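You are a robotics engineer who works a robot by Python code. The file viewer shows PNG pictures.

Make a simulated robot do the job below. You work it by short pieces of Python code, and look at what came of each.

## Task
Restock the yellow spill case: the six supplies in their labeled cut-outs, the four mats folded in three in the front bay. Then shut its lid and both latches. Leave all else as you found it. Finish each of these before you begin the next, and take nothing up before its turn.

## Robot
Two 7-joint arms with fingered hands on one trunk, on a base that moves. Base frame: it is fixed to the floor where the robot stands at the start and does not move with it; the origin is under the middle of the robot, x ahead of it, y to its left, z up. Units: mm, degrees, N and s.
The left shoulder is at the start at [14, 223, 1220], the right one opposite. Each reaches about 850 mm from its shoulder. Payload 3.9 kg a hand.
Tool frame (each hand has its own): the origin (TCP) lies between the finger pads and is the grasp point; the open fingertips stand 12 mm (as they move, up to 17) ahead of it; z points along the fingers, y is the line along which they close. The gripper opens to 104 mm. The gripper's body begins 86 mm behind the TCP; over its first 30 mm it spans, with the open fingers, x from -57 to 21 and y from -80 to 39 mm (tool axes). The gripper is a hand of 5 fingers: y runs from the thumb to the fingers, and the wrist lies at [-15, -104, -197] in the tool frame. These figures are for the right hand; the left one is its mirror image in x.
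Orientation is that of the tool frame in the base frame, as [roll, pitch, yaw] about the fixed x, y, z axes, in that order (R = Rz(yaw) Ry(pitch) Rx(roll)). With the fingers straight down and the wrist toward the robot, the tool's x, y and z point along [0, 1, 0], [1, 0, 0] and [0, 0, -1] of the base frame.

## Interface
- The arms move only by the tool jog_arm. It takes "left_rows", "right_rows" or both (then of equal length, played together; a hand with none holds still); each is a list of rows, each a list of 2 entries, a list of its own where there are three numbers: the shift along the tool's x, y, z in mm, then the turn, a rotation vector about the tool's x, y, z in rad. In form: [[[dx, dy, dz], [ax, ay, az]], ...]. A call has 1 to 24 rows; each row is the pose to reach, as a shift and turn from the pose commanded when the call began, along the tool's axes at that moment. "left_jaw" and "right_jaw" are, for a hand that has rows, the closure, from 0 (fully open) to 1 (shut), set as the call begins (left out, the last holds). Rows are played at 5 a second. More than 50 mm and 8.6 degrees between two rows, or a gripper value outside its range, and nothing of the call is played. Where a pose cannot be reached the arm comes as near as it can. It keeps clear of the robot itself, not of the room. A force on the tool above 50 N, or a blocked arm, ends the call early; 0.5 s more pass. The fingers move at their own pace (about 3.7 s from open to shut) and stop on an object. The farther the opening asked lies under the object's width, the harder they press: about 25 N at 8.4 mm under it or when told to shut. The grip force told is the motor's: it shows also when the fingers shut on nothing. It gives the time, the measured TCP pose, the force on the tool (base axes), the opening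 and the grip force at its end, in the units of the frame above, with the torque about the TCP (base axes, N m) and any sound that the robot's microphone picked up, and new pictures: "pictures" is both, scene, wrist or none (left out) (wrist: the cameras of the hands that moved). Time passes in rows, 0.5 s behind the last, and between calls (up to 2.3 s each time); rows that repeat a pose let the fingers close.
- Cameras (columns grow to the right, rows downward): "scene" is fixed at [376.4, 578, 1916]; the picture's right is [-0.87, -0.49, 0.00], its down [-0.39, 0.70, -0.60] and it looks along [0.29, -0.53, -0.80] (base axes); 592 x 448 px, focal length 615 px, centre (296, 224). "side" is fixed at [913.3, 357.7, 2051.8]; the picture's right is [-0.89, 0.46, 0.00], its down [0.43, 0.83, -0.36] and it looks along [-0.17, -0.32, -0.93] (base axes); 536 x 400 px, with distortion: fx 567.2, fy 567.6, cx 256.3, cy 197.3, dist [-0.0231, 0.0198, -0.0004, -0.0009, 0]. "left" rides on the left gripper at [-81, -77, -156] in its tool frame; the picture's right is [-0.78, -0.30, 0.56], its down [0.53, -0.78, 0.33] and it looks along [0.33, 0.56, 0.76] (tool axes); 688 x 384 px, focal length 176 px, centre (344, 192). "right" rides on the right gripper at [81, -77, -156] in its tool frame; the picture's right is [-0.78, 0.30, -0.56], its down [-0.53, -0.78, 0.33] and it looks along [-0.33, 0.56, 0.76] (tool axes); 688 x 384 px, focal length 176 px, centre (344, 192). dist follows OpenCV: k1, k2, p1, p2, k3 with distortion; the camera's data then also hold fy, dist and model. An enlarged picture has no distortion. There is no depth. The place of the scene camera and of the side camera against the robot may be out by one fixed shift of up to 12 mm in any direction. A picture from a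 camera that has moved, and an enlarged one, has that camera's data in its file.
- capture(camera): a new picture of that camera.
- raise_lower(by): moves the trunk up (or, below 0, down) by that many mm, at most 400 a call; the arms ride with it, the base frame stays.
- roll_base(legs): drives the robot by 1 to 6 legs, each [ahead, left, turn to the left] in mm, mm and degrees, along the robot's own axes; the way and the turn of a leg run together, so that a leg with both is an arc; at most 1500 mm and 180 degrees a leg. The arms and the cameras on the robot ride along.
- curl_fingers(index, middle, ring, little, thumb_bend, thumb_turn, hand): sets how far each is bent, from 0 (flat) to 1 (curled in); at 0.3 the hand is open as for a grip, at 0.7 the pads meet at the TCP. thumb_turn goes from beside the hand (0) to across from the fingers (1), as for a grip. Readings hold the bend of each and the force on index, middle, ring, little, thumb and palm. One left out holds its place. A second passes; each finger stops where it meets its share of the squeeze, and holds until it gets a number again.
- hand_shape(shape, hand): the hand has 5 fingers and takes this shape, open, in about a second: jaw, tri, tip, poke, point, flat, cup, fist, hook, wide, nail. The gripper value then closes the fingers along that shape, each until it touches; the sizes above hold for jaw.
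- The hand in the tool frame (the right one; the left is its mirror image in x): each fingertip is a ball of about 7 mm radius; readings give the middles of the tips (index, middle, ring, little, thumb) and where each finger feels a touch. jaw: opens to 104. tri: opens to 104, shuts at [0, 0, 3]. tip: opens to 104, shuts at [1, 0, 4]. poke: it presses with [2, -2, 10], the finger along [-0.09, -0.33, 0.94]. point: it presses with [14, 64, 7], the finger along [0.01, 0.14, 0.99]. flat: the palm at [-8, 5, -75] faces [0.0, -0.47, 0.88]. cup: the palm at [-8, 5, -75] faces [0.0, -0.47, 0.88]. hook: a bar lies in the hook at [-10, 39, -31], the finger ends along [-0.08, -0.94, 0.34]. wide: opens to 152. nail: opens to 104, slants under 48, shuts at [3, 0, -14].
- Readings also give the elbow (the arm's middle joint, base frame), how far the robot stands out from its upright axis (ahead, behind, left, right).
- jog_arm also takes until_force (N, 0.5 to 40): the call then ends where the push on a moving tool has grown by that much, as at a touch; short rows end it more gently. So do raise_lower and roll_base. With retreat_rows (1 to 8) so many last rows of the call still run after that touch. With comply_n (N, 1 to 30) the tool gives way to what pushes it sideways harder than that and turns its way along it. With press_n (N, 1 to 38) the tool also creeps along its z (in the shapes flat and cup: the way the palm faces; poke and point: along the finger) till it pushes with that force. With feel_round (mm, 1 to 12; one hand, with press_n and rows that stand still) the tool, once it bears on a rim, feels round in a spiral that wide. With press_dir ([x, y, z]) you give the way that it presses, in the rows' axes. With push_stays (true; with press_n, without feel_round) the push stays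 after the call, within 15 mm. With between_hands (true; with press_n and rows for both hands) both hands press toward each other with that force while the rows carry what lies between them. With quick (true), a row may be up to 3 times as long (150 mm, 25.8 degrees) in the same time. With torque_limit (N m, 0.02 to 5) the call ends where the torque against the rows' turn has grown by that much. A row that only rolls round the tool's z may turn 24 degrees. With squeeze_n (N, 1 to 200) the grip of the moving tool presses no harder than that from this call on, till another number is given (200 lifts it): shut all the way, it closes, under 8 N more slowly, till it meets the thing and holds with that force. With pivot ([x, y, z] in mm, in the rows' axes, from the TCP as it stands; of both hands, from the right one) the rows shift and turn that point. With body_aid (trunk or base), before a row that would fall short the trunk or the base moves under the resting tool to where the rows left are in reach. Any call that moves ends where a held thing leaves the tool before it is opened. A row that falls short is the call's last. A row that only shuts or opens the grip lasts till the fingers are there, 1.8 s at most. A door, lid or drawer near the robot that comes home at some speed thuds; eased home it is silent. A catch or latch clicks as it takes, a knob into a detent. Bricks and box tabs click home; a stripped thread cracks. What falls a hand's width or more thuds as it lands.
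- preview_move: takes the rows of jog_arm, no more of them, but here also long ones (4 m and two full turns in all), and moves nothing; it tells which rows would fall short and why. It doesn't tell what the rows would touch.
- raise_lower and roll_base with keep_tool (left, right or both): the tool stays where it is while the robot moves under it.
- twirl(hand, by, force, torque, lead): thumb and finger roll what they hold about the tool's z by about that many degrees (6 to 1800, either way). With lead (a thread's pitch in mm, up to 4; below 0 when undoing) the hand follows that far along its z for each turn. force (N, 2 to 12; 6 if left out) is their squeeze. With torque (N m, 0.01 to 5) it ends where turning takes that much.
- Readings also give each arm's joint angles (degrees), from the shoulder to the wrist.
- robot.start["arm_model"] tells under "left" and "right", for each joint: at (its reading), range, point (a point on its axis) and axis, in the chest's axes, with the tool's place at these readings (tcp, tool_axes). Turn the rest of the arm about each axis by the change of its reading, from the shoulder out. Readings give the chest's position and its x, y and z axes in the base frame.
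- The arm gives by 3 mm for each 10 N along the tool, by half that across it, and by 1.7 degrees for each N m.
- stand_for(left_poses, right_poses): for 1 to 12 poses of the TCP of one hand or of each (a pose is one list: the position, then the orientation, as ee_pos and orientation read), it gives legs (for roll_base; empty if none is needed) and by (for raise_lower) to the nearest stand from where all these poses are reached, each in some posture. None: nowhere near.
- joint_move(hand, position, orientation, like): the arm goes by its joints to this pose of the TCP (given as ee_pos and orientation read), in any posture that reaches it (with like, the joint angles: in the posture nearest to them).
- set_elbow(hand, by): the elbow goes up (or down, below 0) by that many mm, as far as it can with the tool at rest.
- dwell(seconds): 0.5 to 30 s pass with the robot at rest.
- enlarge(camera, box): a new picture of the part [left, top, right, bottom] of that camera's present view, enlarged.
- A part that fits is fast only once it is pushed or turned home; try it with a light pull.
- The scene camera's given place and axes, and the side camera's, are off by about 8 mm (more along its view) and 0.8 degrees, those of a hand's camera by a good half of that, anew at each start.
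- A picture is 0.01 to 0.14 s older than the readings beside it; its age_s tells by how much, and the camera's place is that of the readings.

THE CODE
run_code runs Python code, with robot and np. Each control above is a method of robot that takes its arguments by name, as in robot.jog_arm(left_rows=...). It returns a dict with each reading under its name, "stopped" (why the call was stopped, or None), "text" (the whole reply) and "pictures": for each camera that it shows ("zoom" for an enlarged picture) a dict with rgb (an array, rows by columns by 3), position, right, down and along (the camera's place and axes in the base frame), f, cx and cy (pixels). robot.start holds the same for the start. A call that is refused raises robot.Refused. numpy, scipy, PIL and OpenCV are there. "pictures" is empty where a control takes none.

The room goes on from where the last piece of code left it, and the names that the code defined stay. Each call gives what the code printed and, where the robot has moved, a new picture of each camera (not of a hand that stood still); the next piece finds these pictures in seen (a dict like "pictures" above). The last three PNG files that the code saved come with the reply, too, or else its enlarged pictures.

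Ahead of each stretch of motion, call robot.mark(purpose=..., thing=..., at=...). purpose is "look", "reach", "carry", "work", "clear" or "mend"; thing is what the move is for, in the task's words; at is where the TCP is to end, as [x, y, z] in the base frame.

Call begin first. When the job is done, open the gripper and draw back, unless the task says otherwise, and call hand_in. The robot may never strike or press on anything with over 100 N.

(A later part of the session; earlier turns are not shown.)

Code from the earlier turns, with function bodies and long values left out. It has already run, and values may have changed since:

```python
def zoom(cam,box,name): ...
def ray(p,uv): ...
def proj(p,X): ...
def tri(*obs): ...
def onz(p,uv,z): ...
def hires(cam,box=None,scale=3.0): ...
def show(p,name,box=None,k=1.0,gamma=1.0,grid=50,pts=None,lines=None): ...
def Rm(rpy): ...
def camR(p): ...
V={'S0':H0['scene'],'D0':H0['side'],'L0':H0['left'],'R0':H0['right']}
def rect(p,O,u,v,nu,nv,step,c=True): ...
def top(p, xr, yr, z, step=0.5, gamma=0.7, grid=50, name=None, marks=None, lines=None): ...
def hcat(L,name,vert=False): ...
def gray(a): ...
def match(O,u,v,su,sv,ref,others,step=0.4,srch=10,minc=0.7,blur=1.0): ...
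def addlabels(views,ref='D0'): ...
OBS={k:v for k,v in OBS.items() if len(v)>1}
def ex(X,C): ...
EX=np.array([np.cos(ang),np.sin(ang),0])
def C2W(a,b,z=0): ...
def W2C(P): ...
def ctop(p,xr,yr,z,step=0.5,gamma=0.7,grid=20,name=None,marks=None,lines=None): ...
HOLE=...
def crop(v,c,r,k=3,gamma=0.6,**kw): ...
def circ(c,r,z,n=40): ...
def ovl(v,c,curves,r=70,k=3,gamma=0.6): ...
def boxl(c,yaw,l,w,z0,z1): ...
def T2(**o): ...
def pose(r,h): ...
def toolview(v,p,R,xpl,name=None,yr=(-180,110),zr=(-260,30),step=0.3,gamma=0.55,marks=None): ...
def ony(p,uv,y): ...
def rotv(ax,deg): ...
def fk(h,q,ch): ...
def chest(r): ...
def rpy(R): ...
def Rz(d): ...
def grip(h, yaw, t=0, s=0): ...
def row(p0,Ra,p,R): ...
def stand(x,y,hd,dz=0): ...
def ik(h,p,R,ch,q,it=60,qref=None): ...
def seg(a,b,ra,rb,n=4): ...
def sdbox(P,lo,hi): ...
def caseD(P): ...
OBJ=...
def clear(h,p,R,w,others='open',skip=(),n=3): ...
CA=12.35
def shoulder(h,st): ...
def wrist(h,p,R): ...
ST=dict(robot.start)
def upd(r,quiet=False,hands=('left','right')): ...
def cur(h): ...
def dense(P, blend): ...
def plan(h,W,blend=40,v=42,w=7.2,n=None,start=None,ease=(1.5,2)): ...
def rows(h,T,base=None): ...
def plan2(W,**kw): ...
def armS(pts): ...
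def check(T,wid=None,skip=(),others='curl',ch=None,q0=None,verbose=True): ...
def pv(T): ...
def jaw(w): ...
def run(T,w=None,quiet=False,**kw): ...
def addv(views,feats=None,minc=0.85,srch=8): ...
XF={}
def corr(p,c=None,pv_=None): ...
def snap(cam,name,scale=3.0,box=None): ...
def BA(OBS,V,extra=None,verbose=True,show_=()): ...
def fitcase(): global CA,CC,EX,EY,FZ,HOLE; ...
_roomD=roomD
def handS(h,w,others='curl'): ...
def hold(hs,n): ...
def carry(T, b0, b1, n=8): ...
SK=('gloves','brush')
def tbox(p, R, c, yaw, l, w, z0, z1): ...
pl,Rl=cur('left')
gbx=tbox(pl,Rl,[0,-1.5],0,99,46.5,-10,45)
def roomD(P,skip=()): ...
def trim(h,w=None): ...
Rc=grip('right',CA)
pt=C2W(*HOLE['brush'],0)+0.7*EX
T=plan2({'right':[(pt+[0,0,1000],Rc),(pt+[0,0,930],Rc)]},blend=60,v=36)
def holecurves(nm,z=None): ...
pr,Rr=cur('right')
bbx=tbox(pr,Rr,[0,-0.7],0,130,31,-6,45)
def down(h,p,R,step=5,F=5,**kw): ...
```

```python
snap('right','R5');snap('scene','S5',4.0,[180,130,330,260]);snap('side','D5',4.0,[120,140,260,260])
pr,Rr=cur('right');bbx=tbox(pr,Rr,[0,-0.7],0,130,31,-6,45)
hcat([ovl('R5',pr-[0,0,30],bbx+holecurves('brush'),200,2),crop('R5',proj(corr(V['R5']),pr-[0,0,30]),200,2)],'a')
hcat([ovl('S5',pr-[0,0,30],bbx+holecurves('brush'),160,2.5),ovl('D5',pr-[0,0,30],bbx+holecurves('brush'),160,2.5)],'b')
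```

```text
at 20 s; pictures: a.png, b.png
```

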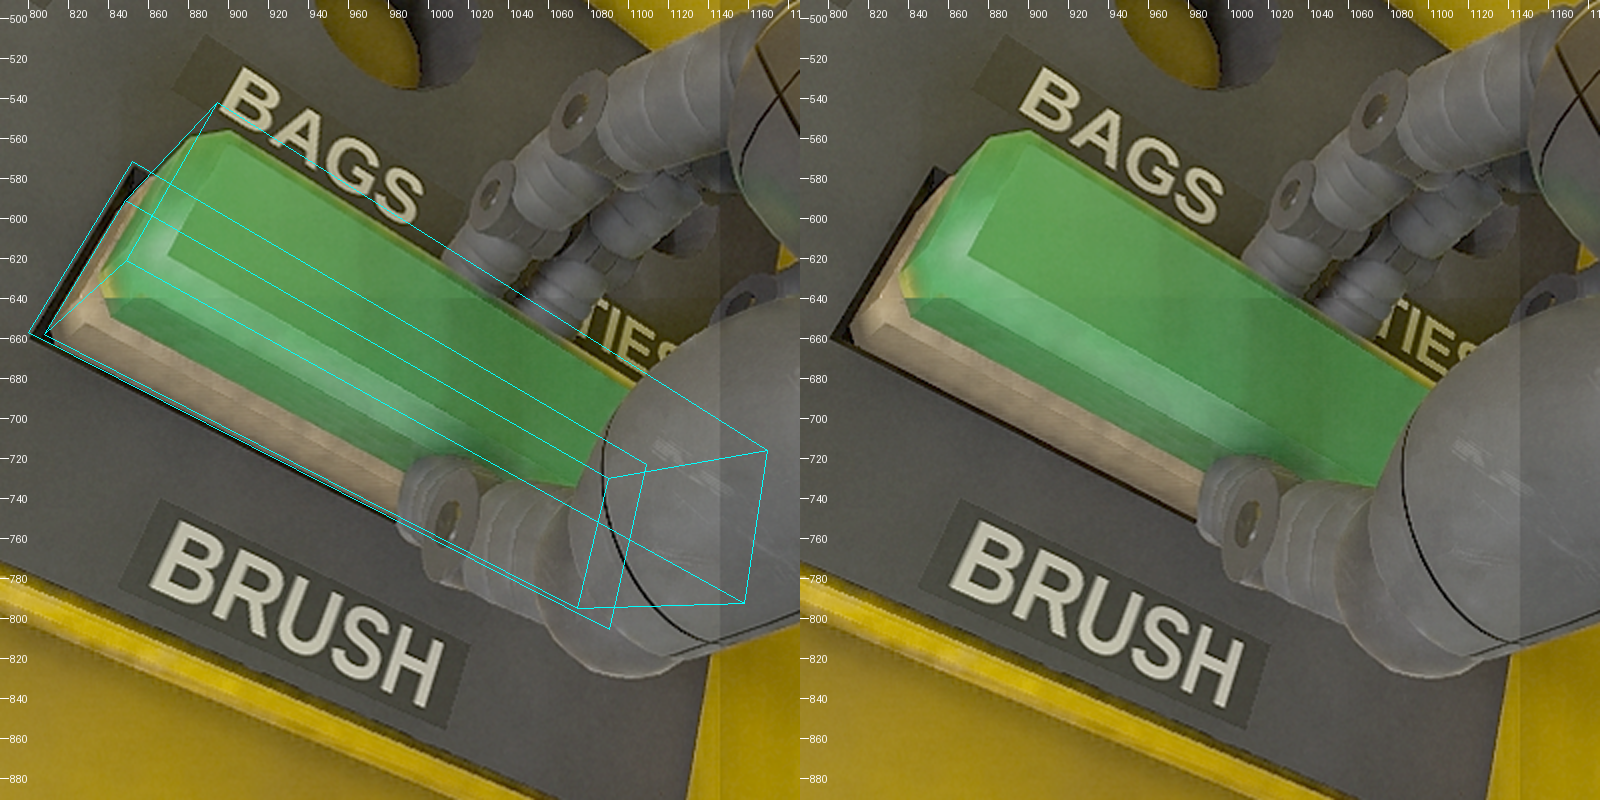

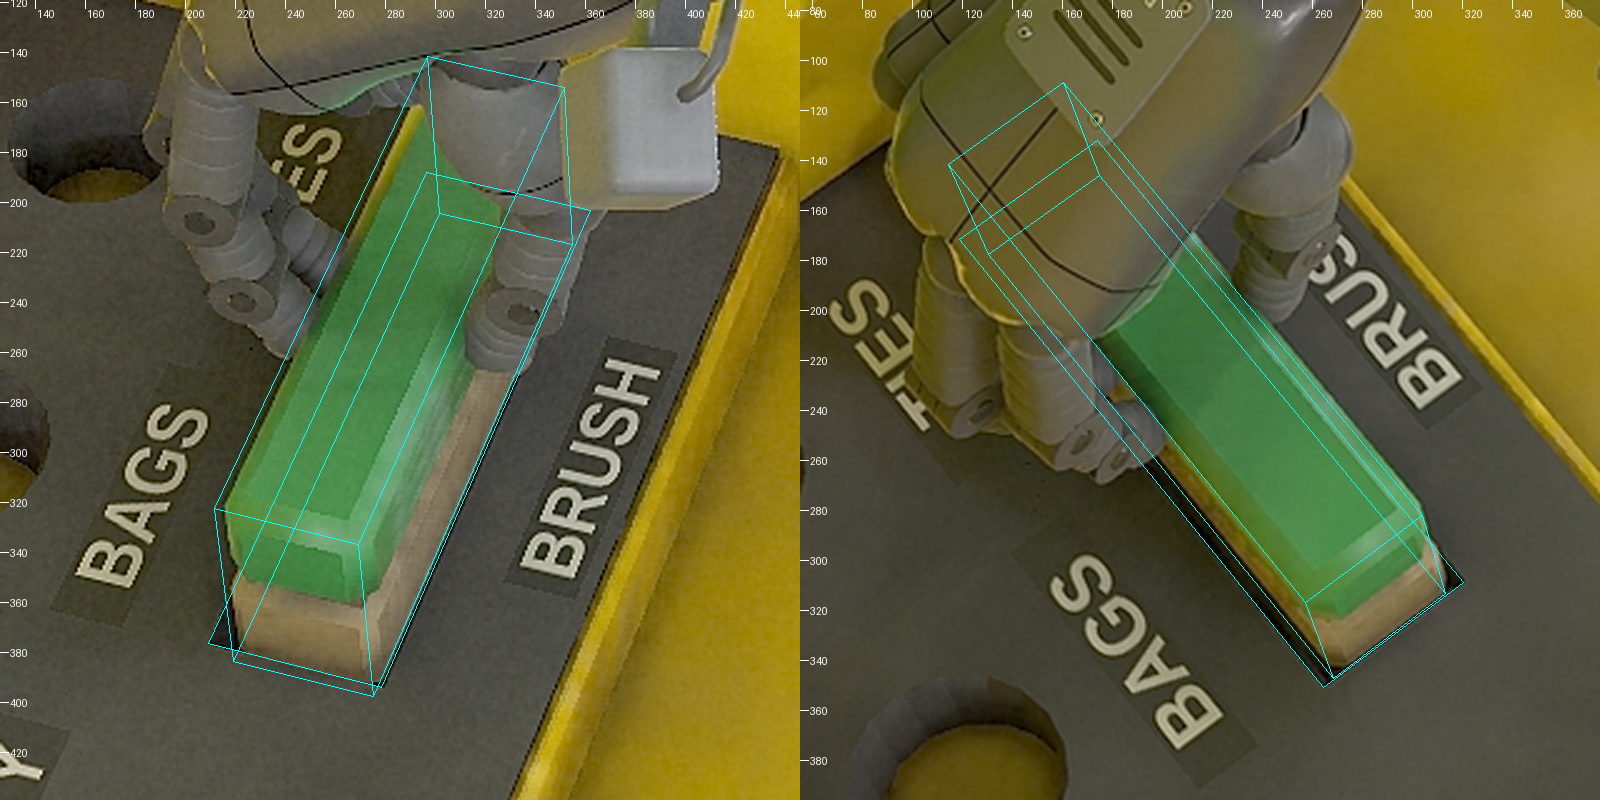

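```python
r=down('right',pt+1.0*EX+[0,0,886],Rc,F=6)
```

```text
t 22.0 stopped: stopped in row 6 (right hand): the force on the tool changed by as much as was asked; the commanded pose now lies on the row's line, as far along as the tool got
  right [866.3, -118.0, 890.8] [179.5, 0.2, 102.5] F [0.0, -0.2, 2.0] w 24.1 g 17.8 ff [9.5, 8.3, 0.1, 0.0, 18.0, 0.0] q [54.4, 51.9, -58.8, 84.6, -126.9, 54.4, -154.5] el [500.0, -303.0, 1101.0]
   * right joints allow a turn about the tool's z of : [130.0, -10.0]
at 22 s; pictures: scene, right, side
```

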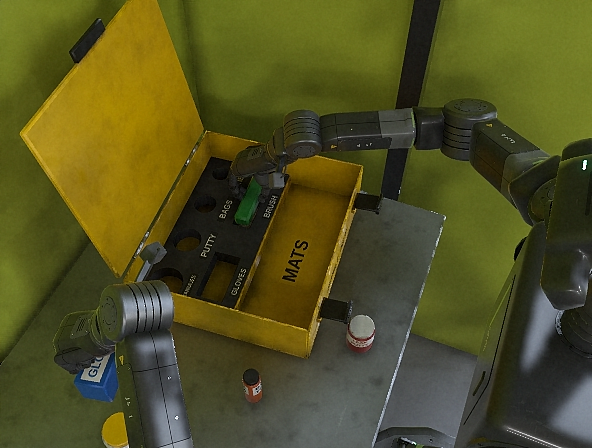

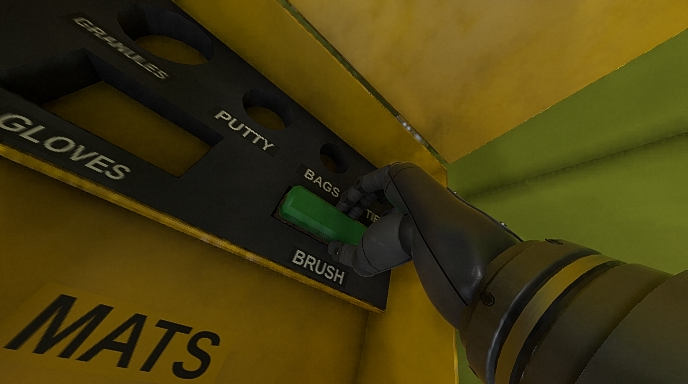

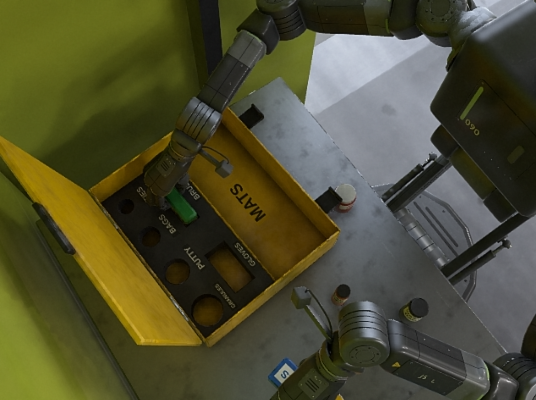

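```python
addv(['R4','R5'],srch=6);X=BA(OBS,V,ex,verbose=False,show_=('putty','ties','bags','gran'));fitcase()
OBJ.update(putty=('c',X['putty'][:2],25,900),ties=('c',X['ties'][:2],15,920),bags=('c',X['bags'][:2],20,928),gran=('c',X['gran'][:2],30,928))
del OBJ['gloves'];OBJ['brush']=('b',C2W(*HOLE['brush'])[:2],(CA,31,131),893)
GT=np.array([0,0,3.5])
def tcp(G,R): return np.array(G,float)-R@GT
for h,nm,w,z in(('right','putty',50,891),('left','gran',60,915),('right','ties',30,905),('right','bags',40,918)):
    sg=1 if h=='right' else -1
    for psi in(60,70,80):
        for t in(25,32,40):
            R=grip(h,CA+sg*psi,t);p=tcp(C2W(*HOLE[nm],z),R)
            q,e,pts=ik(h,p,R,chest(ST),ST[h+'_joint angles'])
            print(h,nm,psi,t,clear(h,p,R,w+10,'curl',n=3),q.round(),round(e,1),pts[3].round())
for yaw in(70,85,100,115,130,145):
    R=grip('right',yaw,32);p=tcp(np.r_[X['putty'][:2],887],R)
    q,e,pts=ik('right',p,R,chest(ST),[60,50,-55,120,-125,80,-130])
    print(yaw,clear('right',p,R,66,'curl',skip=('putty',)),q.round(),round(e,1),pts[3].round(),pts[5].round())
```

```text
tBAGS {'R5': [0.4, 0.5]}
tPUTTY {'R4': [0.1, 0.3], 'R5': [0.8, 0.6]}
tGRAN {'R4': [0.3, 0.3], 'R5': [1.2, 0.6]}
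tGLOVES {'R4': [0.2, 0.1], 'R5': [1.1, 0.4]}
tBRUSH {'R4': [-0.4, -0.0], 'R5': [0.4, 0.3]}
tMATS {'R4': [0.2, -0.2], 'R5': [0.9, 0.1]}
scene [3.39, 2.66, 25.75, -0.03, 0.16, -0.12]
side [3.13, 6.6, 0.07, 0.1, 0.05, -0.44]
left [1.11, -0.77, 1.31, -0.07, -0.44, 0.43]
right [0.88, -3.29, -2.42, -0.31, 0.05, 0.54]
{'L2': [-0.01, 0.77, 0.07, -0.02, 0.02, -0.01], 'R1': [0.08, 0.19, -0.04, -0.03, 0.01, -0.01], 'R5': [-0.13, -0.33, -0.16, 0.02, -0.01, 0.03], 'R4': [0.25, 0.09, -0.09, -0.03, 0.02, 0.02]}
putty [527.5  49.1 903.8] {'S0': [1.2, 0.3], 'D0': [1.6, -1.4], 'L0': [-1.7, -0.1], 'R0': [0.9, 0.0]}
ties [645.7 234.7 923.6] {'S0': [-0.9, 0.7], 'D0': [-0.5, 0.4], 'L0': [-1.1, -0.8], 'L1': [-0.0, 0.1], 'L2': [0.2, 1.0], 'R2': [1.0, 0.7]}
bags [529.9 333.  931.4] {'D0': [0.1, 0.9], 'L1': [0.8, 1.4], 'L2': [-1.3, 0.0], 'R2': [1.8, 0.4]}
gran [777.6 411.4 933.1] {'S0': [1.9, -0.6], 'L1': [-0.9, 0.2], 'L2': [-1.4, 1.6], 'L3': [0.2, -3.0]}
case [806.5 -30.6   0. ] 12.11 0.9892 874.6 {'gran': [904.6, 134.9], 'putty': [926.8, 31.1], 'bags': [947.4, -64.6], 'ties': [966.3, -152.9], 'gloves': [822.8, 73.6], 'brush': [864.1, -118.4]}
right putty 60 25 [(4.2, 'foam'), (6.2, 'back'), (13.1, 'lid')] [ 102.   24. -145.   75. -110.    0. -170.] 28.4 [ 608. -169. 1265.]
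right putty 60 32 [(3.3, 'foam'), (8.6, 'back'), (18.6, 'lid')] [ 102.   24. -145.   73. -114.    0. -170.] 1.9 [ 609. -166. 1263.]
right putty 60 40 [(2.3, 'foam'), (9.2, 'back'), (25.6, 'lid')] [  89.   34. -119.   78. -140.   16. -170.] 0.0 [ 593. -217. 1202.]
right putty 70 25 [(4.2, 'foam'), (7.9, 'back'), (14.8, 'lid')] [  99.   24. -145.   63. -162.  -19. -125.] 16.0 [ 610. -168. 1248.]
right putty 70 32 [(3.3, 'foam'), (13.8, 'back'), (20.9, 'lid')] [ 101.   25. -145.   68. -162.  -12. -130.] 0.0 [ 609. -171. 1256.]
right putty 70 40 [(2.3, 'foam'), (14.5, 'back'), (28.5, 'lid')] [  97.   30. -135.   74. -135.   -1. -170.] 0.0 [ 600. -200. 1236.]
right putty 80 25 [(4.2, 'foam'), (10.5, 'back'), (17.2, 'lid')] [  97.   23. -145.   56. -162.  -31. -132.] 17.9 [ 613. -163. 1235.]
right putty 80 32 [(3.3, 'foam'), (17.4, 'back'), (23.7, 'lid')] [  99.   24. -145.   62. -162.  -24. -137.] 0.1 [ 610. -169. 1247.]
right putty 80 40 [(2.3, 'foam'), (20.4, 'back'), (31.7, 'lid')] [  99.   27. -145.   69. -139.  -16. -166.] 0.0 [ 606. -183. 1249.]
left gran 60 25 [(5.7, 'back'), (13.0, 'lw'), (15.2, 'lid')] [ 71.  -2. -76.  53.  42. -52.  -1.] 0.1 [ 560.  371. 1116.]
left gran 60 32 [(6.1, 'back'), (13.0, 'lw'), (21.6, 'lid')] [ 71.  -1. -80.  56.  34. -52.   5.] 0.0 [ 559.  371. 1115.]
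left gran 60 40 [(6.7, 'back'), (13.0, 'lw'), (25.0, 'lid')] [ 71.  -2. -85.  59.  24. -54.  11.] 0.1 [ 559.  368. 1114.]
left gran 70 25 [(9.4, 'lw'), (11.7, 'back'), (17.0, 'lid')] [ 71.   1. -76.  53.  52. -47. -16.] 0.1 [ 559.  383. 1116.]
left gran 70 32 [(9.9, 'lw'), (12.1, 'back'), (23.8, 'lid')] [ 71.   2. -80.  58.  42. -46.  -8.] 0.0 [ 558.  390. 1115.]
left gran 70 40 [(9.9, 'lw'), (12.8, 'back'), (26.3, 'foam')] [ 71.   2. -85.  62.  30. -46.   1.] 0.0 [ 558.  393. 1114.]
left gran 80 25 [(5.8, 'lw'), (18.4, 'back'), (19.4, 'lid')] [ 71.   2. -74.  51.  63. -45. -34.] 0.0 [ 559.  389. 1117.]
left gran 80 32 [(6.2, 'lw'), (18.9, 'back'), (26.6, 'lid')] [ 72.   4. -80.  58.  54. -41. -25.] 0.0 [ 558.  403. 1118.]
left gran 80 40 [(6.6, 'lw'), (19.5, 'back'), (26.3, 'foam')] [ 72.   6. -86.  64.  41. -38. -13.] 0.0 [ 557.  412. 1118.]
right ties 60 25 [(9.0, 'back'), (10.7, 'rw'), (13.3, 'lid')] [  92.   34. -144.   39. -162.  -38. -126.] 29.0 [ 591. -221. 1208.]
right ties 60 32 [(11.9, 'rw'), (12.7, 'back'), (17.3, 'foam')] [  97.   37. -145.   52. -162.  -26. -133.] 11.8 [ 583. -237. 1232.]
right ties 60 40 [(13.2, 'rw'), (14.2, 'back'), (16.3, 'foam')] [  99.   40. -144.   60. -155.  -16. -147.] 0.0 [ 575. -250. 1240.]
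right ties 70 25 [(5.2, 'rw'), (10.5, 'back'), (15.0, 'lid')] [  78.   24. -144.    4. -162.  -66. -125.] 20.1 [ 601. -168. 1139.]
right ties 70 32 [(6.6, 'rw'), (17.3, 'back'), (17.3, 'foam')] [  93.   35. -145.   40. -162.  -41. -137.] 11.4 [ 589. -225. 1213.]
right ties 70 40 [(8.4, 'rw'), (16.3, 'foam'), (17.9, 'back')] [  96.   39. -142.   52. -160.  -30. -148.] 0.0 [ 577. -247. 1226.]
right ties 80 25 [(-0.2, 'rw'), (12.8, 'back'), (17.5, 'lid')] [  79.   24. -145.    4. -162.  -71. -131.] 17.7 [ 601. -170. 1142.]
right ties 80 32 [(-0.1, 'rw'), (17.3, 'foam'), (19.9, 'back')] [  79.   24. -144.    4. -162.  -69. -136.] 6.6 [ 601. -169. 1141.]
right ties 80 40 [(0.8, 'rw'), (16.3, 'foam'), (22.1, 'back')] [  91.   37. -141.   40. -162.  -45. -151.] 0.0 [ 584. -234. 1206.]
right bags 60 25 [(9.5, 'back'), (15.8, 'lid'), (31.2, 'foam')] [ 101.   33. -145.   62. -162.  -19. -125.] 29.0 [ 591. -217. 1253.]
right bags 60 32 [(11.0, 'back'), (22.1, 'lid'), (30.3, 'foam')] [ 103.   34. -145.   68. -162.  -11. -129.] 12.6 [ 588. -221. 1263.]
right bags 60 40 [(11.7, 'back'), (26.0, 'lid'), (29.3, 'foam')] [ 103.   36. -143.   74. -128.   -2. -170.] 0.0 [ 583. -230. 1263.]
right bags 70 25 [(15.1, 'back'), (17.5, 'lid'), (31.2, 'foam')] [  98.   32. -145.   54. -162.  -33. -130.] 30.4 [ 596. -209. 1239.]
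right bags 70 32 [(15.6, 'back'), (24.4, 'lid'), (30.3, 'foam')] [ 101.   34. -145.   62. -162.  -23. -136.] 12.3 [ 590. -219. 1254.]
right bags 70 40 [(16.2, 'back'), (29.3, 'foam'), (31.5, 'lid')] [ 103.   36. -145.   68. -152.  -15. -152.] 0.0 [ 584. -230. 1260.]
right bags 80 25 [(20.0, 'lid'), (20.1, 'back'), (31.2, 'foam')] [  92.   28. -144.   38. -162.  -50. -134.] 33.0 [ 605. -189. 1211.]
right bags 80 32 [(20.6, 'back'), (27.2, 'lid'), (30.3, 'foam')] [  98.   32. -145.   52. -162.  -37. -141.] 14.3 [ 595. -210. 1239.]
right bags 80 40 [(21.3, 'back'), (29.3, 'foam'), (35.4, 'lid')] [ 100.   35. -144.   61. -159.  -28. -151.] 0.0 [ 587. -227. 1248.]
70 [(-1.5, 'latchL'), (32.3, 'table'), (44.7, 'front')] [  36.   53.  -73.  142. -162.   68. -170.] 71.3 [ 448. -313. 1049.] [ 476.  -12. 1069.]
85 [(0.7, 'latchL'), (32.3, 'table'), (53.3, 'front')] [  58.   62.  -98.  142. -162.   47. -170.] 53.5 [ 468. -340. 1124.] [ 479.  -44. 1063.]
100 [(4.7, 'latchL'), (32.3, 'table'), (58.7, 'front')] [  88.   61. -129.  142. -162.   30. -170.] 34.3 [ 495. -338. 1200.] [ 489.  -64. 1071.]
115 [(7.2, 'latchL'), (32.3, 'table'), (61.2, 'front')] [ 105.   53. -145.  141. -162.   19. -170.] 32.2 [ 525. -310. 1256.] [ 502.  -62. 1084.]
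130 [(7.1, 'latchL'), (32.3, 'table'), (54.1, 'front')] [ 107.   42. -145.  138. -162.   13. -170.] 67.4 [ 562. -263. 1273.] [ 517.  -32. 1082.]
145 [(4.7, 'latchL'), (32.3, 'table'), (45.6, 'front')] [ 109.   32. -145.  135. -162.    6. -170.] 109.0 [ 586. -210. 1296.] [ 528.    1. 1087.]
at 22 s; pictures: none, as the robot has not moved
```

```python
qr=ST['right_joint angles']
for h,nm,w,z in(('right','putty',50,892),('right','ties',30,915),('right','bags',40,918)):
    for psi in(-60,-75,-90,-105,-120,-135):
        for t in(-15,-25,-35):
            R=grip(h,CA+psi,t);p=tcp(C2W(*HOLE[nm],z),R)
            q,e,pts=ik(h,p,R,chest(ST),[60,30,-55,80,-100,70,-90])
            print(nm,psi,t,clear(h,p,R,w+10,'curl',n=3),q.round(),round(e,1),pts[3].round())
```

```text
putty -60 -15 [(6.7, 'foam'), (7.8, 'back'), (26.7, 'lid')] [  70.   22.  -79.   67. -148.   79.  -72.] 0.0 [ 598. -152. 1115.]
putty -60 -25 [(5.2, 'foam'), (8.2, 'back'), (34.1, 'lid')] [  65.   27.  -75.   75. -155.   74.  -64.] 0.0 [ 581. -181. 1095.]
putty -60 -35 [(3.9, 'foam'), (8.8, 'back'), (29.0, 'brush')] [  61.   31.  -74.   80. -162.   67.  -55.] 0.0 [ 565. -204. 1081.]
putty -75 -15 [(6.7, 'foam'), (15.8, 'back'), (28.8, 'lid')] [  72.   16.  -81.   59. -147.   87.  -61.] 0.0 [ 606. -117. 1120.]
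putty -75 -25 [(5.2, 'foam'), (16.3, 'back'), (38.2, 'table')] [  67.   21.  -78.   69. -155.   84.  -52.] 0.0 [ 593. -147. 1100.]
putty -75 -35 [(3.9, 'foam'), (16.9, 'back'), (31.2, 'brush')] [  65.   26.  -80.   76. -162.   79.  -41.] 0.0 [ 582. -171. 1090.]
putty -90 -15 [(6.1, 'lid'), (6.7, 'foam'), (25.1, 'back')] [  73.    9.  -81.   46. -145.   92.  -52.] 0.0 [ 610.  -73. 1126.]
putty -90 -25 [(5.2, 'foam'), (25.6, 'back'), (38.2, 'table')] [  69.   14.  -79.   59. -154.   92.  -42.] 0.0 [ 602. -106. 1106.]
putty -90 -35 [(3.9, 'foam'), (26.3, 'back'), (36.9, 'table')] [  66.   18.  -79.   68. -162.   90.  -32.] 0.0 [ 593. -128. 1089.]
putty -105 -15 [(-13.9, 'lid'), (6.7, 'foam'), (24.5, 'back')] [  76.   -3.  -81.   23. -143.   93.  -47.] 0.0 [ 606.   -6. 1139.]
putty -105 -25 [(5.2, 'foam'), (18.1, 'lid'), (24.6, 'back')] [  71.    5.  -79.   43. -151.   96.  -34.] 0.0 [ 606.  -54. 1116.]
putty -105 -35 [(3.9, 'foam'), (24.6, 'back'), (36.9, 'table')] [  67.    9.  -78.   54. -161.   97.  -25.] 0.0 [ 599.  -75. 1093.]
putty -120 -15 [(-29.9, 'lid'), (6.7, 'foam'), (15.5, 'back')] [  78.  -12.  -80.    5. -141.   93.  -41.] 25.4 [ 593.   43. 1153.]
putty -120 -25 [(-1.2, 'lid'), (5.2, 'foam'), (15.6, 'back')] [  75.  -10.  -79.   12. -149.   93.  -31.] 5.1 [ 594.   34. 1138.]
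putty -120 -35 [(3.9, 'foam'), (15.7, 'back'), (26.6, 'lid')] [  71.   -4.  -77.   29. -158.   97.  -19.] 0.1 [ 597.   -2. 1112.]
putty -135 -15 [(-20.1, 'lid'), (6.7, 'foam'), (7.5, 'back')] [  77.   -6.  -79.   16. -138.  105.  -26.] 57.8 [ 604.   11. 1150.]
putty -135 -25 [(-17.3, 'lid'), (5.2, 'foam'), (7.9, 'back')] [  77.  -14.  -78.    4. -146.   97.  -23.] 41.2 [ 589.   52. 1148.]
putty -135 -35 [(3.9, 'foam'), (5.3, 'lid'), (8.0, 'back')] [  74.  -15.  -77.    5. -154.   96.  -15.] 29.6 [ 582.   59. 1136.]
ties -60 -15 [(-10.8, 'rw'), (11.4, 'back'), (20.8, 'lid')] [  70.   38.  -71.   60. -142.   66.  -92.] 0.0 [ 568. -236. 1129.]
ties -60 -25 [(-9.2, 'rw'), (13.2, 'back'), (25.9, 'lid')] [  64.   43.  -66.   67. -145.   59.  -86.] 0.1 [ 546. -261. 1113.]
ties -60 -35 [(-11.4, 'rw'), (13.8, 'back'), (26.9, 'foam')] [  57.   46.  -61.   72. -149.   50.  -79.] 0.0 [ 524. -279. 1097.]
ties -75 -15 [(-10.9, 'rw'), (18.4, 'back'), (29.3, 'lid')] [  72.   33.  -74.   56. -145.   75.  -78.] 0.0 [ 583. -211. 1133.]
ties -75 -25 [(-9.7, 'rw'), (18.9, 'back'), (28.2, 'foam')] [  67.   39.  -70.   66. -150.   70.  -69.] 0.0 [ 561. -240. 1117.]
ties -75 -35 [(-10.0, 'rw'), (19.5, 'back'), (26.9, 'foam')] [  60.   43.  -65.   72. -157.   63.  -60.] 0.1 [ 539. -261. 1098.]
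ties -90 -15 [(-8.1, 'rw'), (10.6, 'lid'), (25.1, 'back')] [  74.   26.  -76.   46. -145.   82.  -67.] 0.1 [ 599. -174. 1139.]
ties -90 -25 [(-8.1, 'rw'), (25.6, 'back'), (28.2, 'foam')] [  69.   33.  -73.   59. -152.   79.  -57.] 0.1 [ 580. -209. 1121.]
ties -90 -35 [(-8.1, 'rw'), (26.3, 'back'), (26.9, 'foam')] [  64.   37.  -69.   68. -160.   76.  -47.] 0.0 [ 561. -231. 1102.]
ties -105 -15 [(-9.4, 'lid'), (-2.1, 'rw'), (27.1, 'back')] [  77.   16.  -77.   28. -144.   85.  -60.] 0.2 [ 614. -117. 1149.]
ties -105 -25 [(-0.8, 'rw'), (22.5, 'lid'), (27.1, 'back')] [  72.   25.  -75.   48. -151.   87.  -47.] 0.2 [ 598. -166. 1128.]
ties -105 -35 [(0.3, 'rw'), (24.9, 'brush'), (26.9, 'foam')] [  67.   29.  -72.   58. -160.   85.  -37.] 0.0 [ 583. -190. 1107.]
ties -120 -15 [(-25.4, 'lid'), (4.7, 'rw'), (20.2, 'back')] [  79.   10.  -78.   16. -142.   89.  -52.] 21.7 [ 618.  -79. 1157.]
ties -120 -25 [(3.3, 'lid'), (6.1, 'rw'), (20.6, 'back')] [  76.   12.  -76.   24. -149.   88.  -42.] 0.1 [ 614.  -93. 1142.]
ties -120 -35 [(7.3, 'rw'), (20.7, 'back'), (25.3, 'brush')] [  71.   19.  -74.   41. -158.   91.  -30.] 0.1 [ 603. -134. 1118.]
ties -135 -15 [(-24.6, 'lid'), (8.9, 'rw'), (12.1, 'back')] [  81.    4.  -78.    4. -140.   93.  -45.] 52.1 [ 618.  -46. 1167.]
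ties -135 -25 [(-12.8, 'lid'), (10.7, 'rw'), (14.7, 'back')] [  78.    8.  -76.   16. -147.   94.  -33.] 31.3 [ 616.  -69. 1150.]
ties -135 -35 [(9.8, 'lid'), (12.4, 'rw'), (15.0, 'back')] [  77.    1.  -75.    4. -156.   85.  -28.] 12.3 [ 612.  -27. 1146.]
bags -60 -15 [(9.8, 'back'), (19.6, 'lid'), (32.7, 'foam')] [  71.   33.  -75.   68. -145.   74.  -81.] 0.1 [ 582. -208. 1128.]
bags -60 -25 [(10.7, 'back'), (23.6, 'lid'), (31.2, 'foam')] [  65.   38.  -70.   75. -150.   68.  -74.] 0.0 [ 562. -235. 1110.]
bags -60 -35 [(11.3, 'back'), (27.2, 'lid'), (29.9, 'foam')] [  59.   41.  -65.   80. -156.   60.  -67.] 0.0 [ 541. -254. 1091.]
bags -75 -15 [(17.1, 'back'), (28.3, 'lid'), (32.7, 'foam')] [  73.   27.  -77.   62. -146.   83.  -69.] 0.0 [ 596. -178. 1132.]
bags -75 -25 [(17.6, 'back'), (31.2, 'foam'), (32.1, 'lid')] [  68.   32.  -74.   71. -152.   79.  -60.] 0.0 [ 578. -208. 1114.]
bags -75 -35 [(18.2, 'back'), (29.9, 'foam'), (31.8, 'brush')] [  62.   36.  -70.   78. -161.   74.  -52.] 0.0 [ 559. -228. 1094.]
bags -90 -15 [(11.2, 'lid'), (25.1, 'back'), (32.7, 'foam')] [  75.   20.  -79.   52. -145.   90.  -59.] 0.1 [ 607. -140. 1138.]
bags -90 -25 [(25.6, 'back'), (31.2, 'foam'), (39.2, 'brush')] [  70.   26.  -76.   64. -152.   88.  -49.] 0.0 [ 594. -172. 1119.]
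bags -90 -35 [(26.3, 'back'), (29.0, 'brush'), (29.9, 'foam')] [  65.   30.  -73.   72. -161.   85.  -41.] 0.0 [ 578. -193. 1098.]
bags -105 -15 [(-8.8, 'lid'), (25.8, 'back'), (32.7, 'foam')] [  77.   11.  -79.   35. -143.   93.  -52.] 0.1 [ 616.  -88. 1147.]
bags -105 -25 [(23.1, 'lid'), (25.8, 'back'), (31.2, 'foam')] [  73.   18.  -77.   51. -151.   94.  -40.] 0.0 [ 607. -127. 1127.]
bags -105 -35 [(25.9, 'back'), (27.6, 'brush'), (29.9, 'foam')] [  68.   22.  -75.   61. -160.   94.  -31.] 0.0 [ 595. -148. 1105.]
bags -120 -15 [(-24.8, 'lid'), (18.0, 'back'), (32.7, 'foam')] [  80.   -4.  -79.    4. -141.   90.  -50.] 13.4 [ 610.   -1. 1165.]
bags -120 -25 [(3.9, 'lid'), (18.1, 'back'), (31.2, 'foam')] [  76.    6.  -77.   29. -148.   96.  -35.] 0.1 [ 614.  -60. 1140.]
bags -120 -35 [(18.2, 'back'), (28.0, 'brush'), (29.9, 'foam')] [  71.   11.  -76.   43. -157.   98.  -24.] 0.0 [ 607.  -90. 1117.]
bags -135 -15 [(-25.2, 'lid'), (9.8, 'back'), (32.7, 'foam')] [  81.   -3.  -79.    6. -138.   98.  -38.] 43.6 [ 612.   -7. 1168.]
bags -135 -25 [(-12.2, 'lid'), (11.4, 'back'), (31.2, 'foam')] [  78.    0.  -77.   17. -146.   99.  -27.] 27.0 [ 613.  -26. 1151.]
bags -135 -35 [(10.4, 'lid'), (11.5, 'back'), (29.9, 'foam')] [  77.   -8.  -76.    4. -154.   91.  -22.] 10.8 [ 602.   18. 1148.]
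at 22 s; pictures: none, as the robot has not moved
```

```python
def toward(h,p,R,q=None,ch=None,start=None):
    q=np.array(q if q is not None else ST[h+'_joint angles'],float);ch=ch or chest(ST);em=0
    for pp,RR in plan(h,[(p,R)],start=start):
        q,e,pts=ik(h,pp,RR,ch,q);em=max(em,e)
    return q,e,pts
for t in(-12,-20):
  for yaw in(-30,-45,-55,-65,-78,-90):
    R=grip('right',yaw,t);p=tcp(np.r_[X['putty'][:2],888],R)
    q,e,pts=toward('right',p,R)
    r=robot.preview_move(right_rows=rows('right',[(p+[150,-60,150],R),(p+[0,0,100],R),(p,R)]))
    print(t,yaw,clear('right',p,R,62,'curl',skip=('putty',),n=2),q.round(),round(e,1),pts[3].round(),pts[5].round(),r['text'].split('\n')[0][:150])
```

```text
-12 -30 [(-11.4, 'latchL'), (36.1, 'table')] [  76.   24. -120.  141. -148.  113.  -18.] 27.3 [ 601. -162. 1132.] [ 421.   73. 1069.] right hand would fall short: row 2, 3 (row 2: joint 4, 6 at its end (1 is at the shoulder); short by 115.0 mm and 0.0 degrees; the last pose is in rea
-12 -45 [(-3.8, 'latchL'), (36.1, 'table')] [  83.   17. -123.  142. -131.  113.    6.] 3.6 [ 617. -122. 1168.] [ 415.   86. 1080.] right hand would fall short: row 2, 3 (row 2: joint 4, 6 at its end (1 is at the shoulder); short by 81.0 mm and 0.0 degrees; another posture of the a
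-12 -55 [(1.3, 'latchL'), (36.1, 'table')] [  84.   14. -121.  139. -122.  113.   16.] 0.0 [ 619. -107. 1174.] [ 421.  102. 1081.] right hand would fall short: row 2 (row 2: joint 4 at its end (1 is at the shoulder); short by 32.0 mm and 0.0 degrees; another posture of the arm rea
-12 -65 [(7.1, 'latchL'), (36.1, 'table')] [  84.   13. -119.  135. -115.  113.   23.] 0.0 [ 620. -100. 1172.] [ 432.  120. 1081.] every row is in reach
-12 -78 [(14.8, 'latchL'), (36.1, 'table')] [  83.   12. -116.  131. -106.  112.   32.] 0.0 [ 620.  -96. 1170.] [ 451.  140. 1081.] every row is in reach
-12 -90 [(21.1, 'latchL'), (36.1, 'table')] [  81.   13. -112.  126. -100.  113.   39.] 0.0 [ 618.  -99. 1160.] [ 471.  154. 1081.] every row is in reach
-20 -30 [(-8.9, 'latchL'), (35.0, 'table')] [  71.   27. -122.  141. -162.  112.  -17.] 40.7 [ 587. -181. 1109.] [ 410.   57. 1048.] right hand would fall short: row 2, 3 (row 2: joint 4 at its end (1 is at the shoulder); short by 142.0 mm and 0.0 degrees; the last pose is in reach 
-20 -45 [(-1.8, 'latchL'), (35.0, 'table')] [  83.   14. -129.  142. -139.  113.   14.] 17.7 [ 618. -106. 1165.] [ 401.   79. 1062.] right hand would fall short: row 2, 3 (row 2: joint 4, 6 at its end (1 is at the shoulder); short by 126.0 mm and 0.0 degrees; the last pose is in rea
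-20 -55 [(2.6, 'latchL'), (35.0, 'table')] [  86.   11. -128.  142. -129.  113.   26.] 0.0 [ 621.  -89. 1179.] [ 400.   87. 1071.] right hand would fall short: row 2, 3 (row 2: joint 4, 6 at its end (1 is at the shoulder); short by 96.0 mm and 0.0 degrees; another posture of the a
-20 -65 [(8.2, 'latchL'), (35.0, 'table')] [  85.    9. -125.  138. -120.  113.   34.] 0.0 [ 622.  -78. 1179.] [ 408.  109. 1071.] right hand would fall short: row 2 (row 2: joint 4 at its end (1 is at the shoulder); short by 43.0 mm and 0.0 degrees; another posture of the arm rea
-20 -78 [(16.1, 'latchL'), (35.0, 'table')] [  85.    8. -121.  133. -110.  112.   42.] 0.0 [ 621.  -72. 1176.] [ 425.  134. 1071.] every row is in reach
-20 -90 [(23.2, 'latchL'), (35.0, 'table')] [  83.    9. -117.  128. -103.  113.   49.] 0.0 [ 620.  -75. 1166.] [ 445.  154. 1071.] every row is in reach
at 22 s; pictures: scene, side
```

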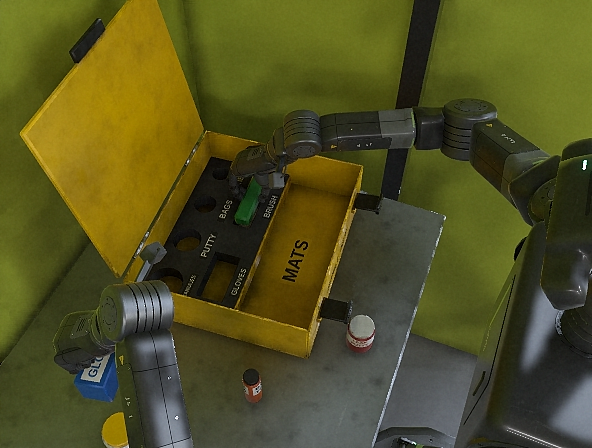

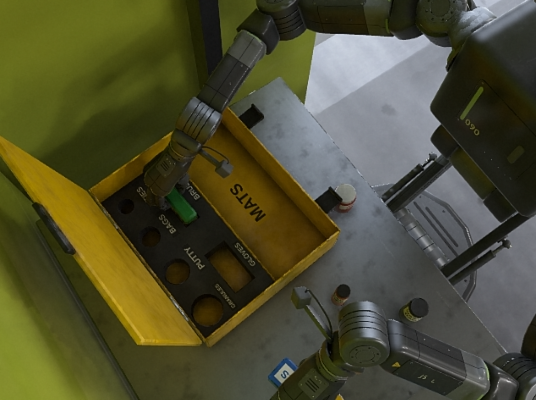

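```python
pr,Rr=cur('right')
Rp=grip('right',-82,-14);pp_=tcp(np.r_[X['putty'][:2],887],Rp)
Rgl=grip('left',CA);pgl=C2W(*HOLE['gloves'],0)+1.8*EX
W={'right':[(pr+[0,0,105],Rr),([690,-40,1020],grip('right',-30,-8)),(pp_+[10,0,110],grip('right',-78,-14)),(pp_+[0,0,60],Rp)],
   'left':[(pgl+[0,150,1030],Rgl),(pgl+[0,10,1010],Rgl),(pgl+[0,0,935],Rgl)]}
TR=plan('right',W['right'],blend=60);n=len(TR)
TL=[cur('left')]*5+plan('left',W['left'],n=n-5,blend=60)
T={'left':TL,'right':TR}
check(T,{'right':66},skip=('brush',));pv(T)
```

```text
left n 18 ikerr 0.1 q [ 67. -11. -70.  60.  23. -85.  70.] elbow [ 550.  316. 1100.] [((48, 17), 'foam'), ((54, 17), 'lw'), ((81, 17), 'back'), ((82, 10), 'lid'), ((82, 17), 'table')]
right n 18 ikerr 0.2 q [  94.   11. -112.  134.  -92.  110.   38.] elbow [ 624.  -86. 1233.] [((17, 17), 'latchL'), ((23, 0), 'foam'), ((36, 17), 'putty'), ((45, 12), 'front'), ((50, 0), 'rw')]
arm-arm 18
preview: ['every row is in reach']
at 22 s; pictures: scene, side
```

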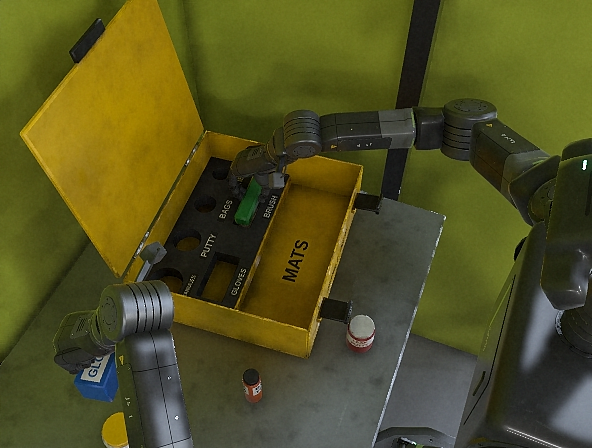

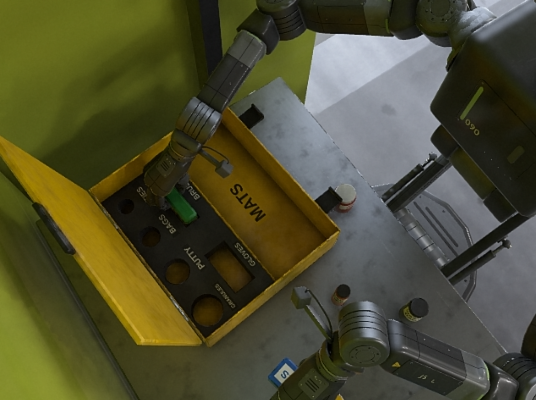

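```python
robot.mark(purpose='clear',thing='brush',at=[690,-130,1015])
r=run(hold(['right'],2),{'right':46},quiet=True)
pr,Rr=cur('right')
TR=plan('right',[(pr+[0,0,115],Rr),([690,-130,1015],grip('right',-20,-8))],blend=60,n=11)
TL=plan('left',W['left'],n=11,blend=60)
T={'left':TL,'right':TR}
check(T,{'right':66},skip=('brush',));pv(T)
robot.mark(purpose='carry',thing='gloves',at=(pgl+[0,0,891]).tolist())
r=run(T,{'right':66})
snap('left','L6')
pl,Rl=cur('left');gbx=tbox(pl,Rl,[0,-1.5],0,99,46.5,-10,45)
ovl('L6',pl-[0,0,40],gbx+holecurves('gloves'),250,2).save('a.png');print(pl-pgl)
```

```text
left n 11 ikerr 0.1 q [ 67. -11. -70.  61.  23. -85.  70.] elbow [ 550.  316. 1100.] [((48, 10), 'foam'), ((54, 10), 'lw'), ((81, 10), 'back'), ((82, 4), 'lid'), ((82, 10), 'table')]
right n 11 ikerr 0.1 q [  53.   77.  -51.  133. -130.   83.  -98.] elbow [ 408. -383. 1175.] [((18, 0), 'foam'), ((48, 10), 'wall'), ((51, 0), 'rw'), ((51, 0), 'table'), ((53, 10), 'front')]
arm-arm 43
preview: ['every row is in reach']
t 26.6 stopped: None
  left [824.4, 73.2, 934.7] [-179.9, 0.2, 102.2] F [-0.1, -0.1, -0.7] w 39.2 g 18.4 ff [8.8, 8.7, 0.1, 0.0, 17.4, 0.0] q [77.2, -8.8, -86.4, 61.1, 39.4, -79.9, 79.6] el [566.0, 331.0, 1147.0]
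  right [690.4, -129.3, 1015.1] [-179.9, -8.0, 69.9] F [-0.1, 0.8, 0.6] w 66.6 g 0.0 ff [0.0, 0.0, 0.1, 0.0, 0.0, 0.0] q [53.8, 76.4, -51.8, 133.5, -129.9, 83.6, -97.4] el [410.0, -381.0, 1175.0]
   * left joints allow a turn about the tool's z of : [100.0, -30.0]
   * right joints allow a turn about the tool's z of : [290.0, -50.0]
[ -0.2  -0.8 934.7]
at 27 s; pictures: scene, right, left, side, a.png
```

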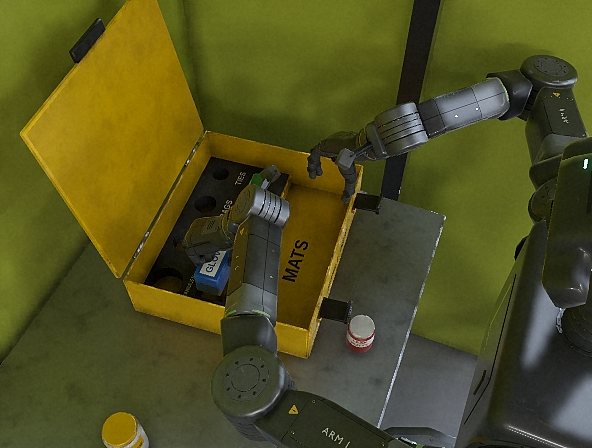

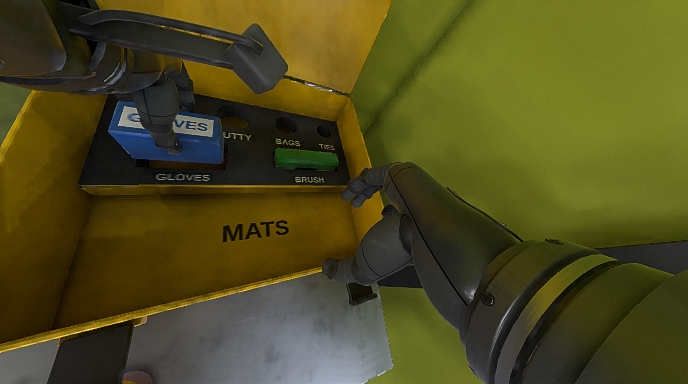

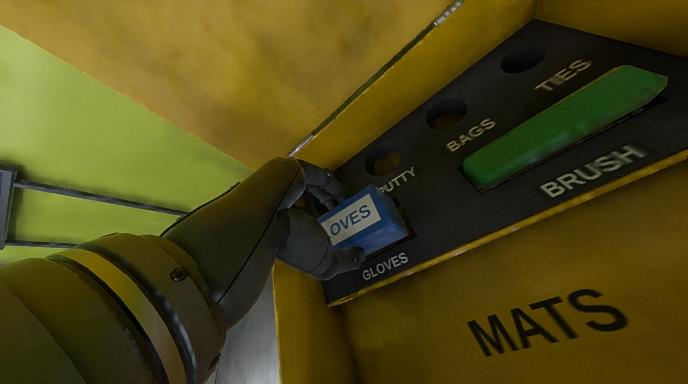

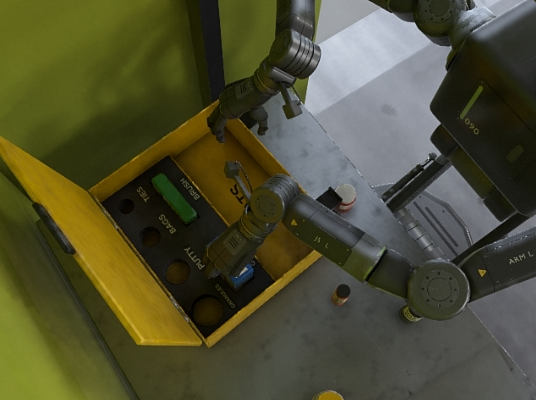

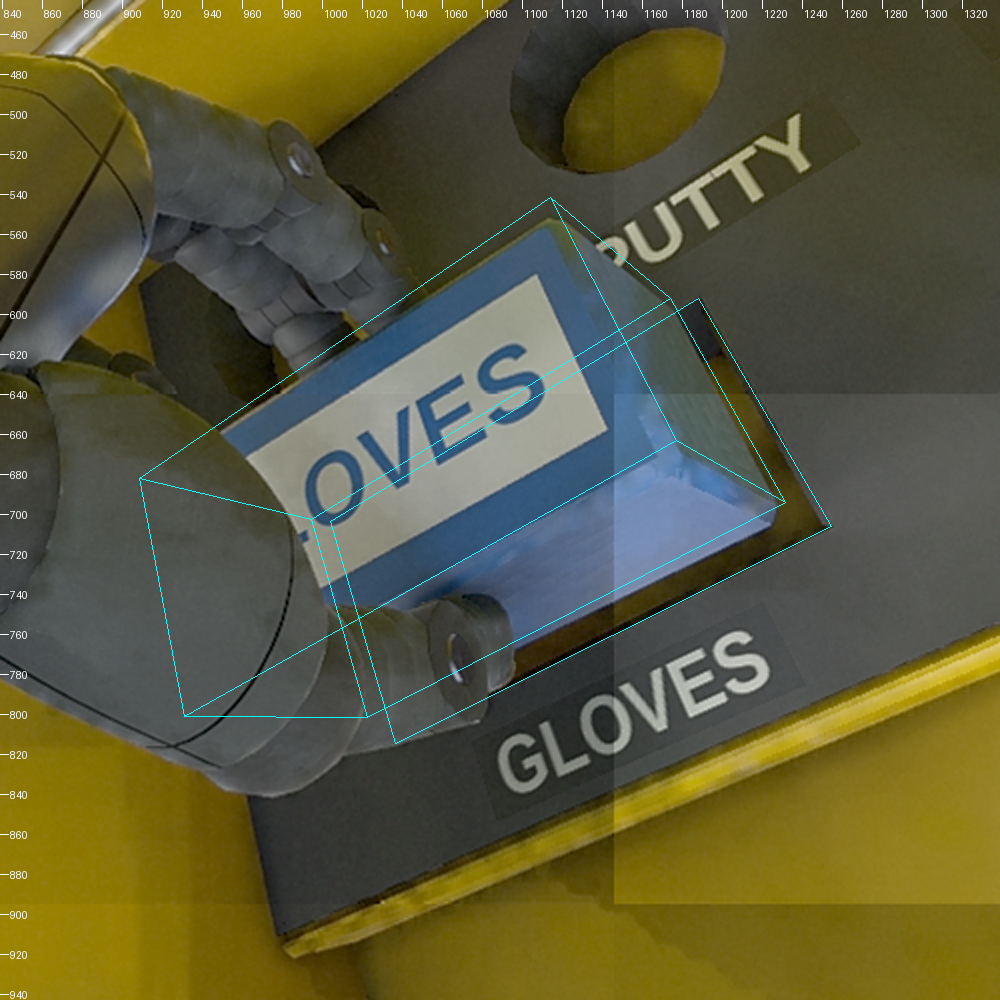

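```python
print(ST['left_ee_pos'],ST['left_fingertips'])
snap('right','R6');snap('scene','S6',4.0,[150,200,300,320])
gb0=gbx
hcat([ovl('R6',pl-[0,0,30],gbx+holecurves('gloves'),230,1.8),ovl('S6',pl-[0,0,30],gbx+holecurves('gloves'),160,2.5)],'a')
hcat([crop('L6',(1130,660),130,3),crop('L3',(1130,660),130,3)],'b')
```

```text
[824.4, 73.2, 934.7] [[-8.5, 26.3, 4.1], [7.6, 26.5, 3.6], [24.8, -3.9, -65.8], [37.5, -5.4, -70.1], [0.9, -30.7, 2.3]]
at 27 s; pictures: a.png, b.png
```

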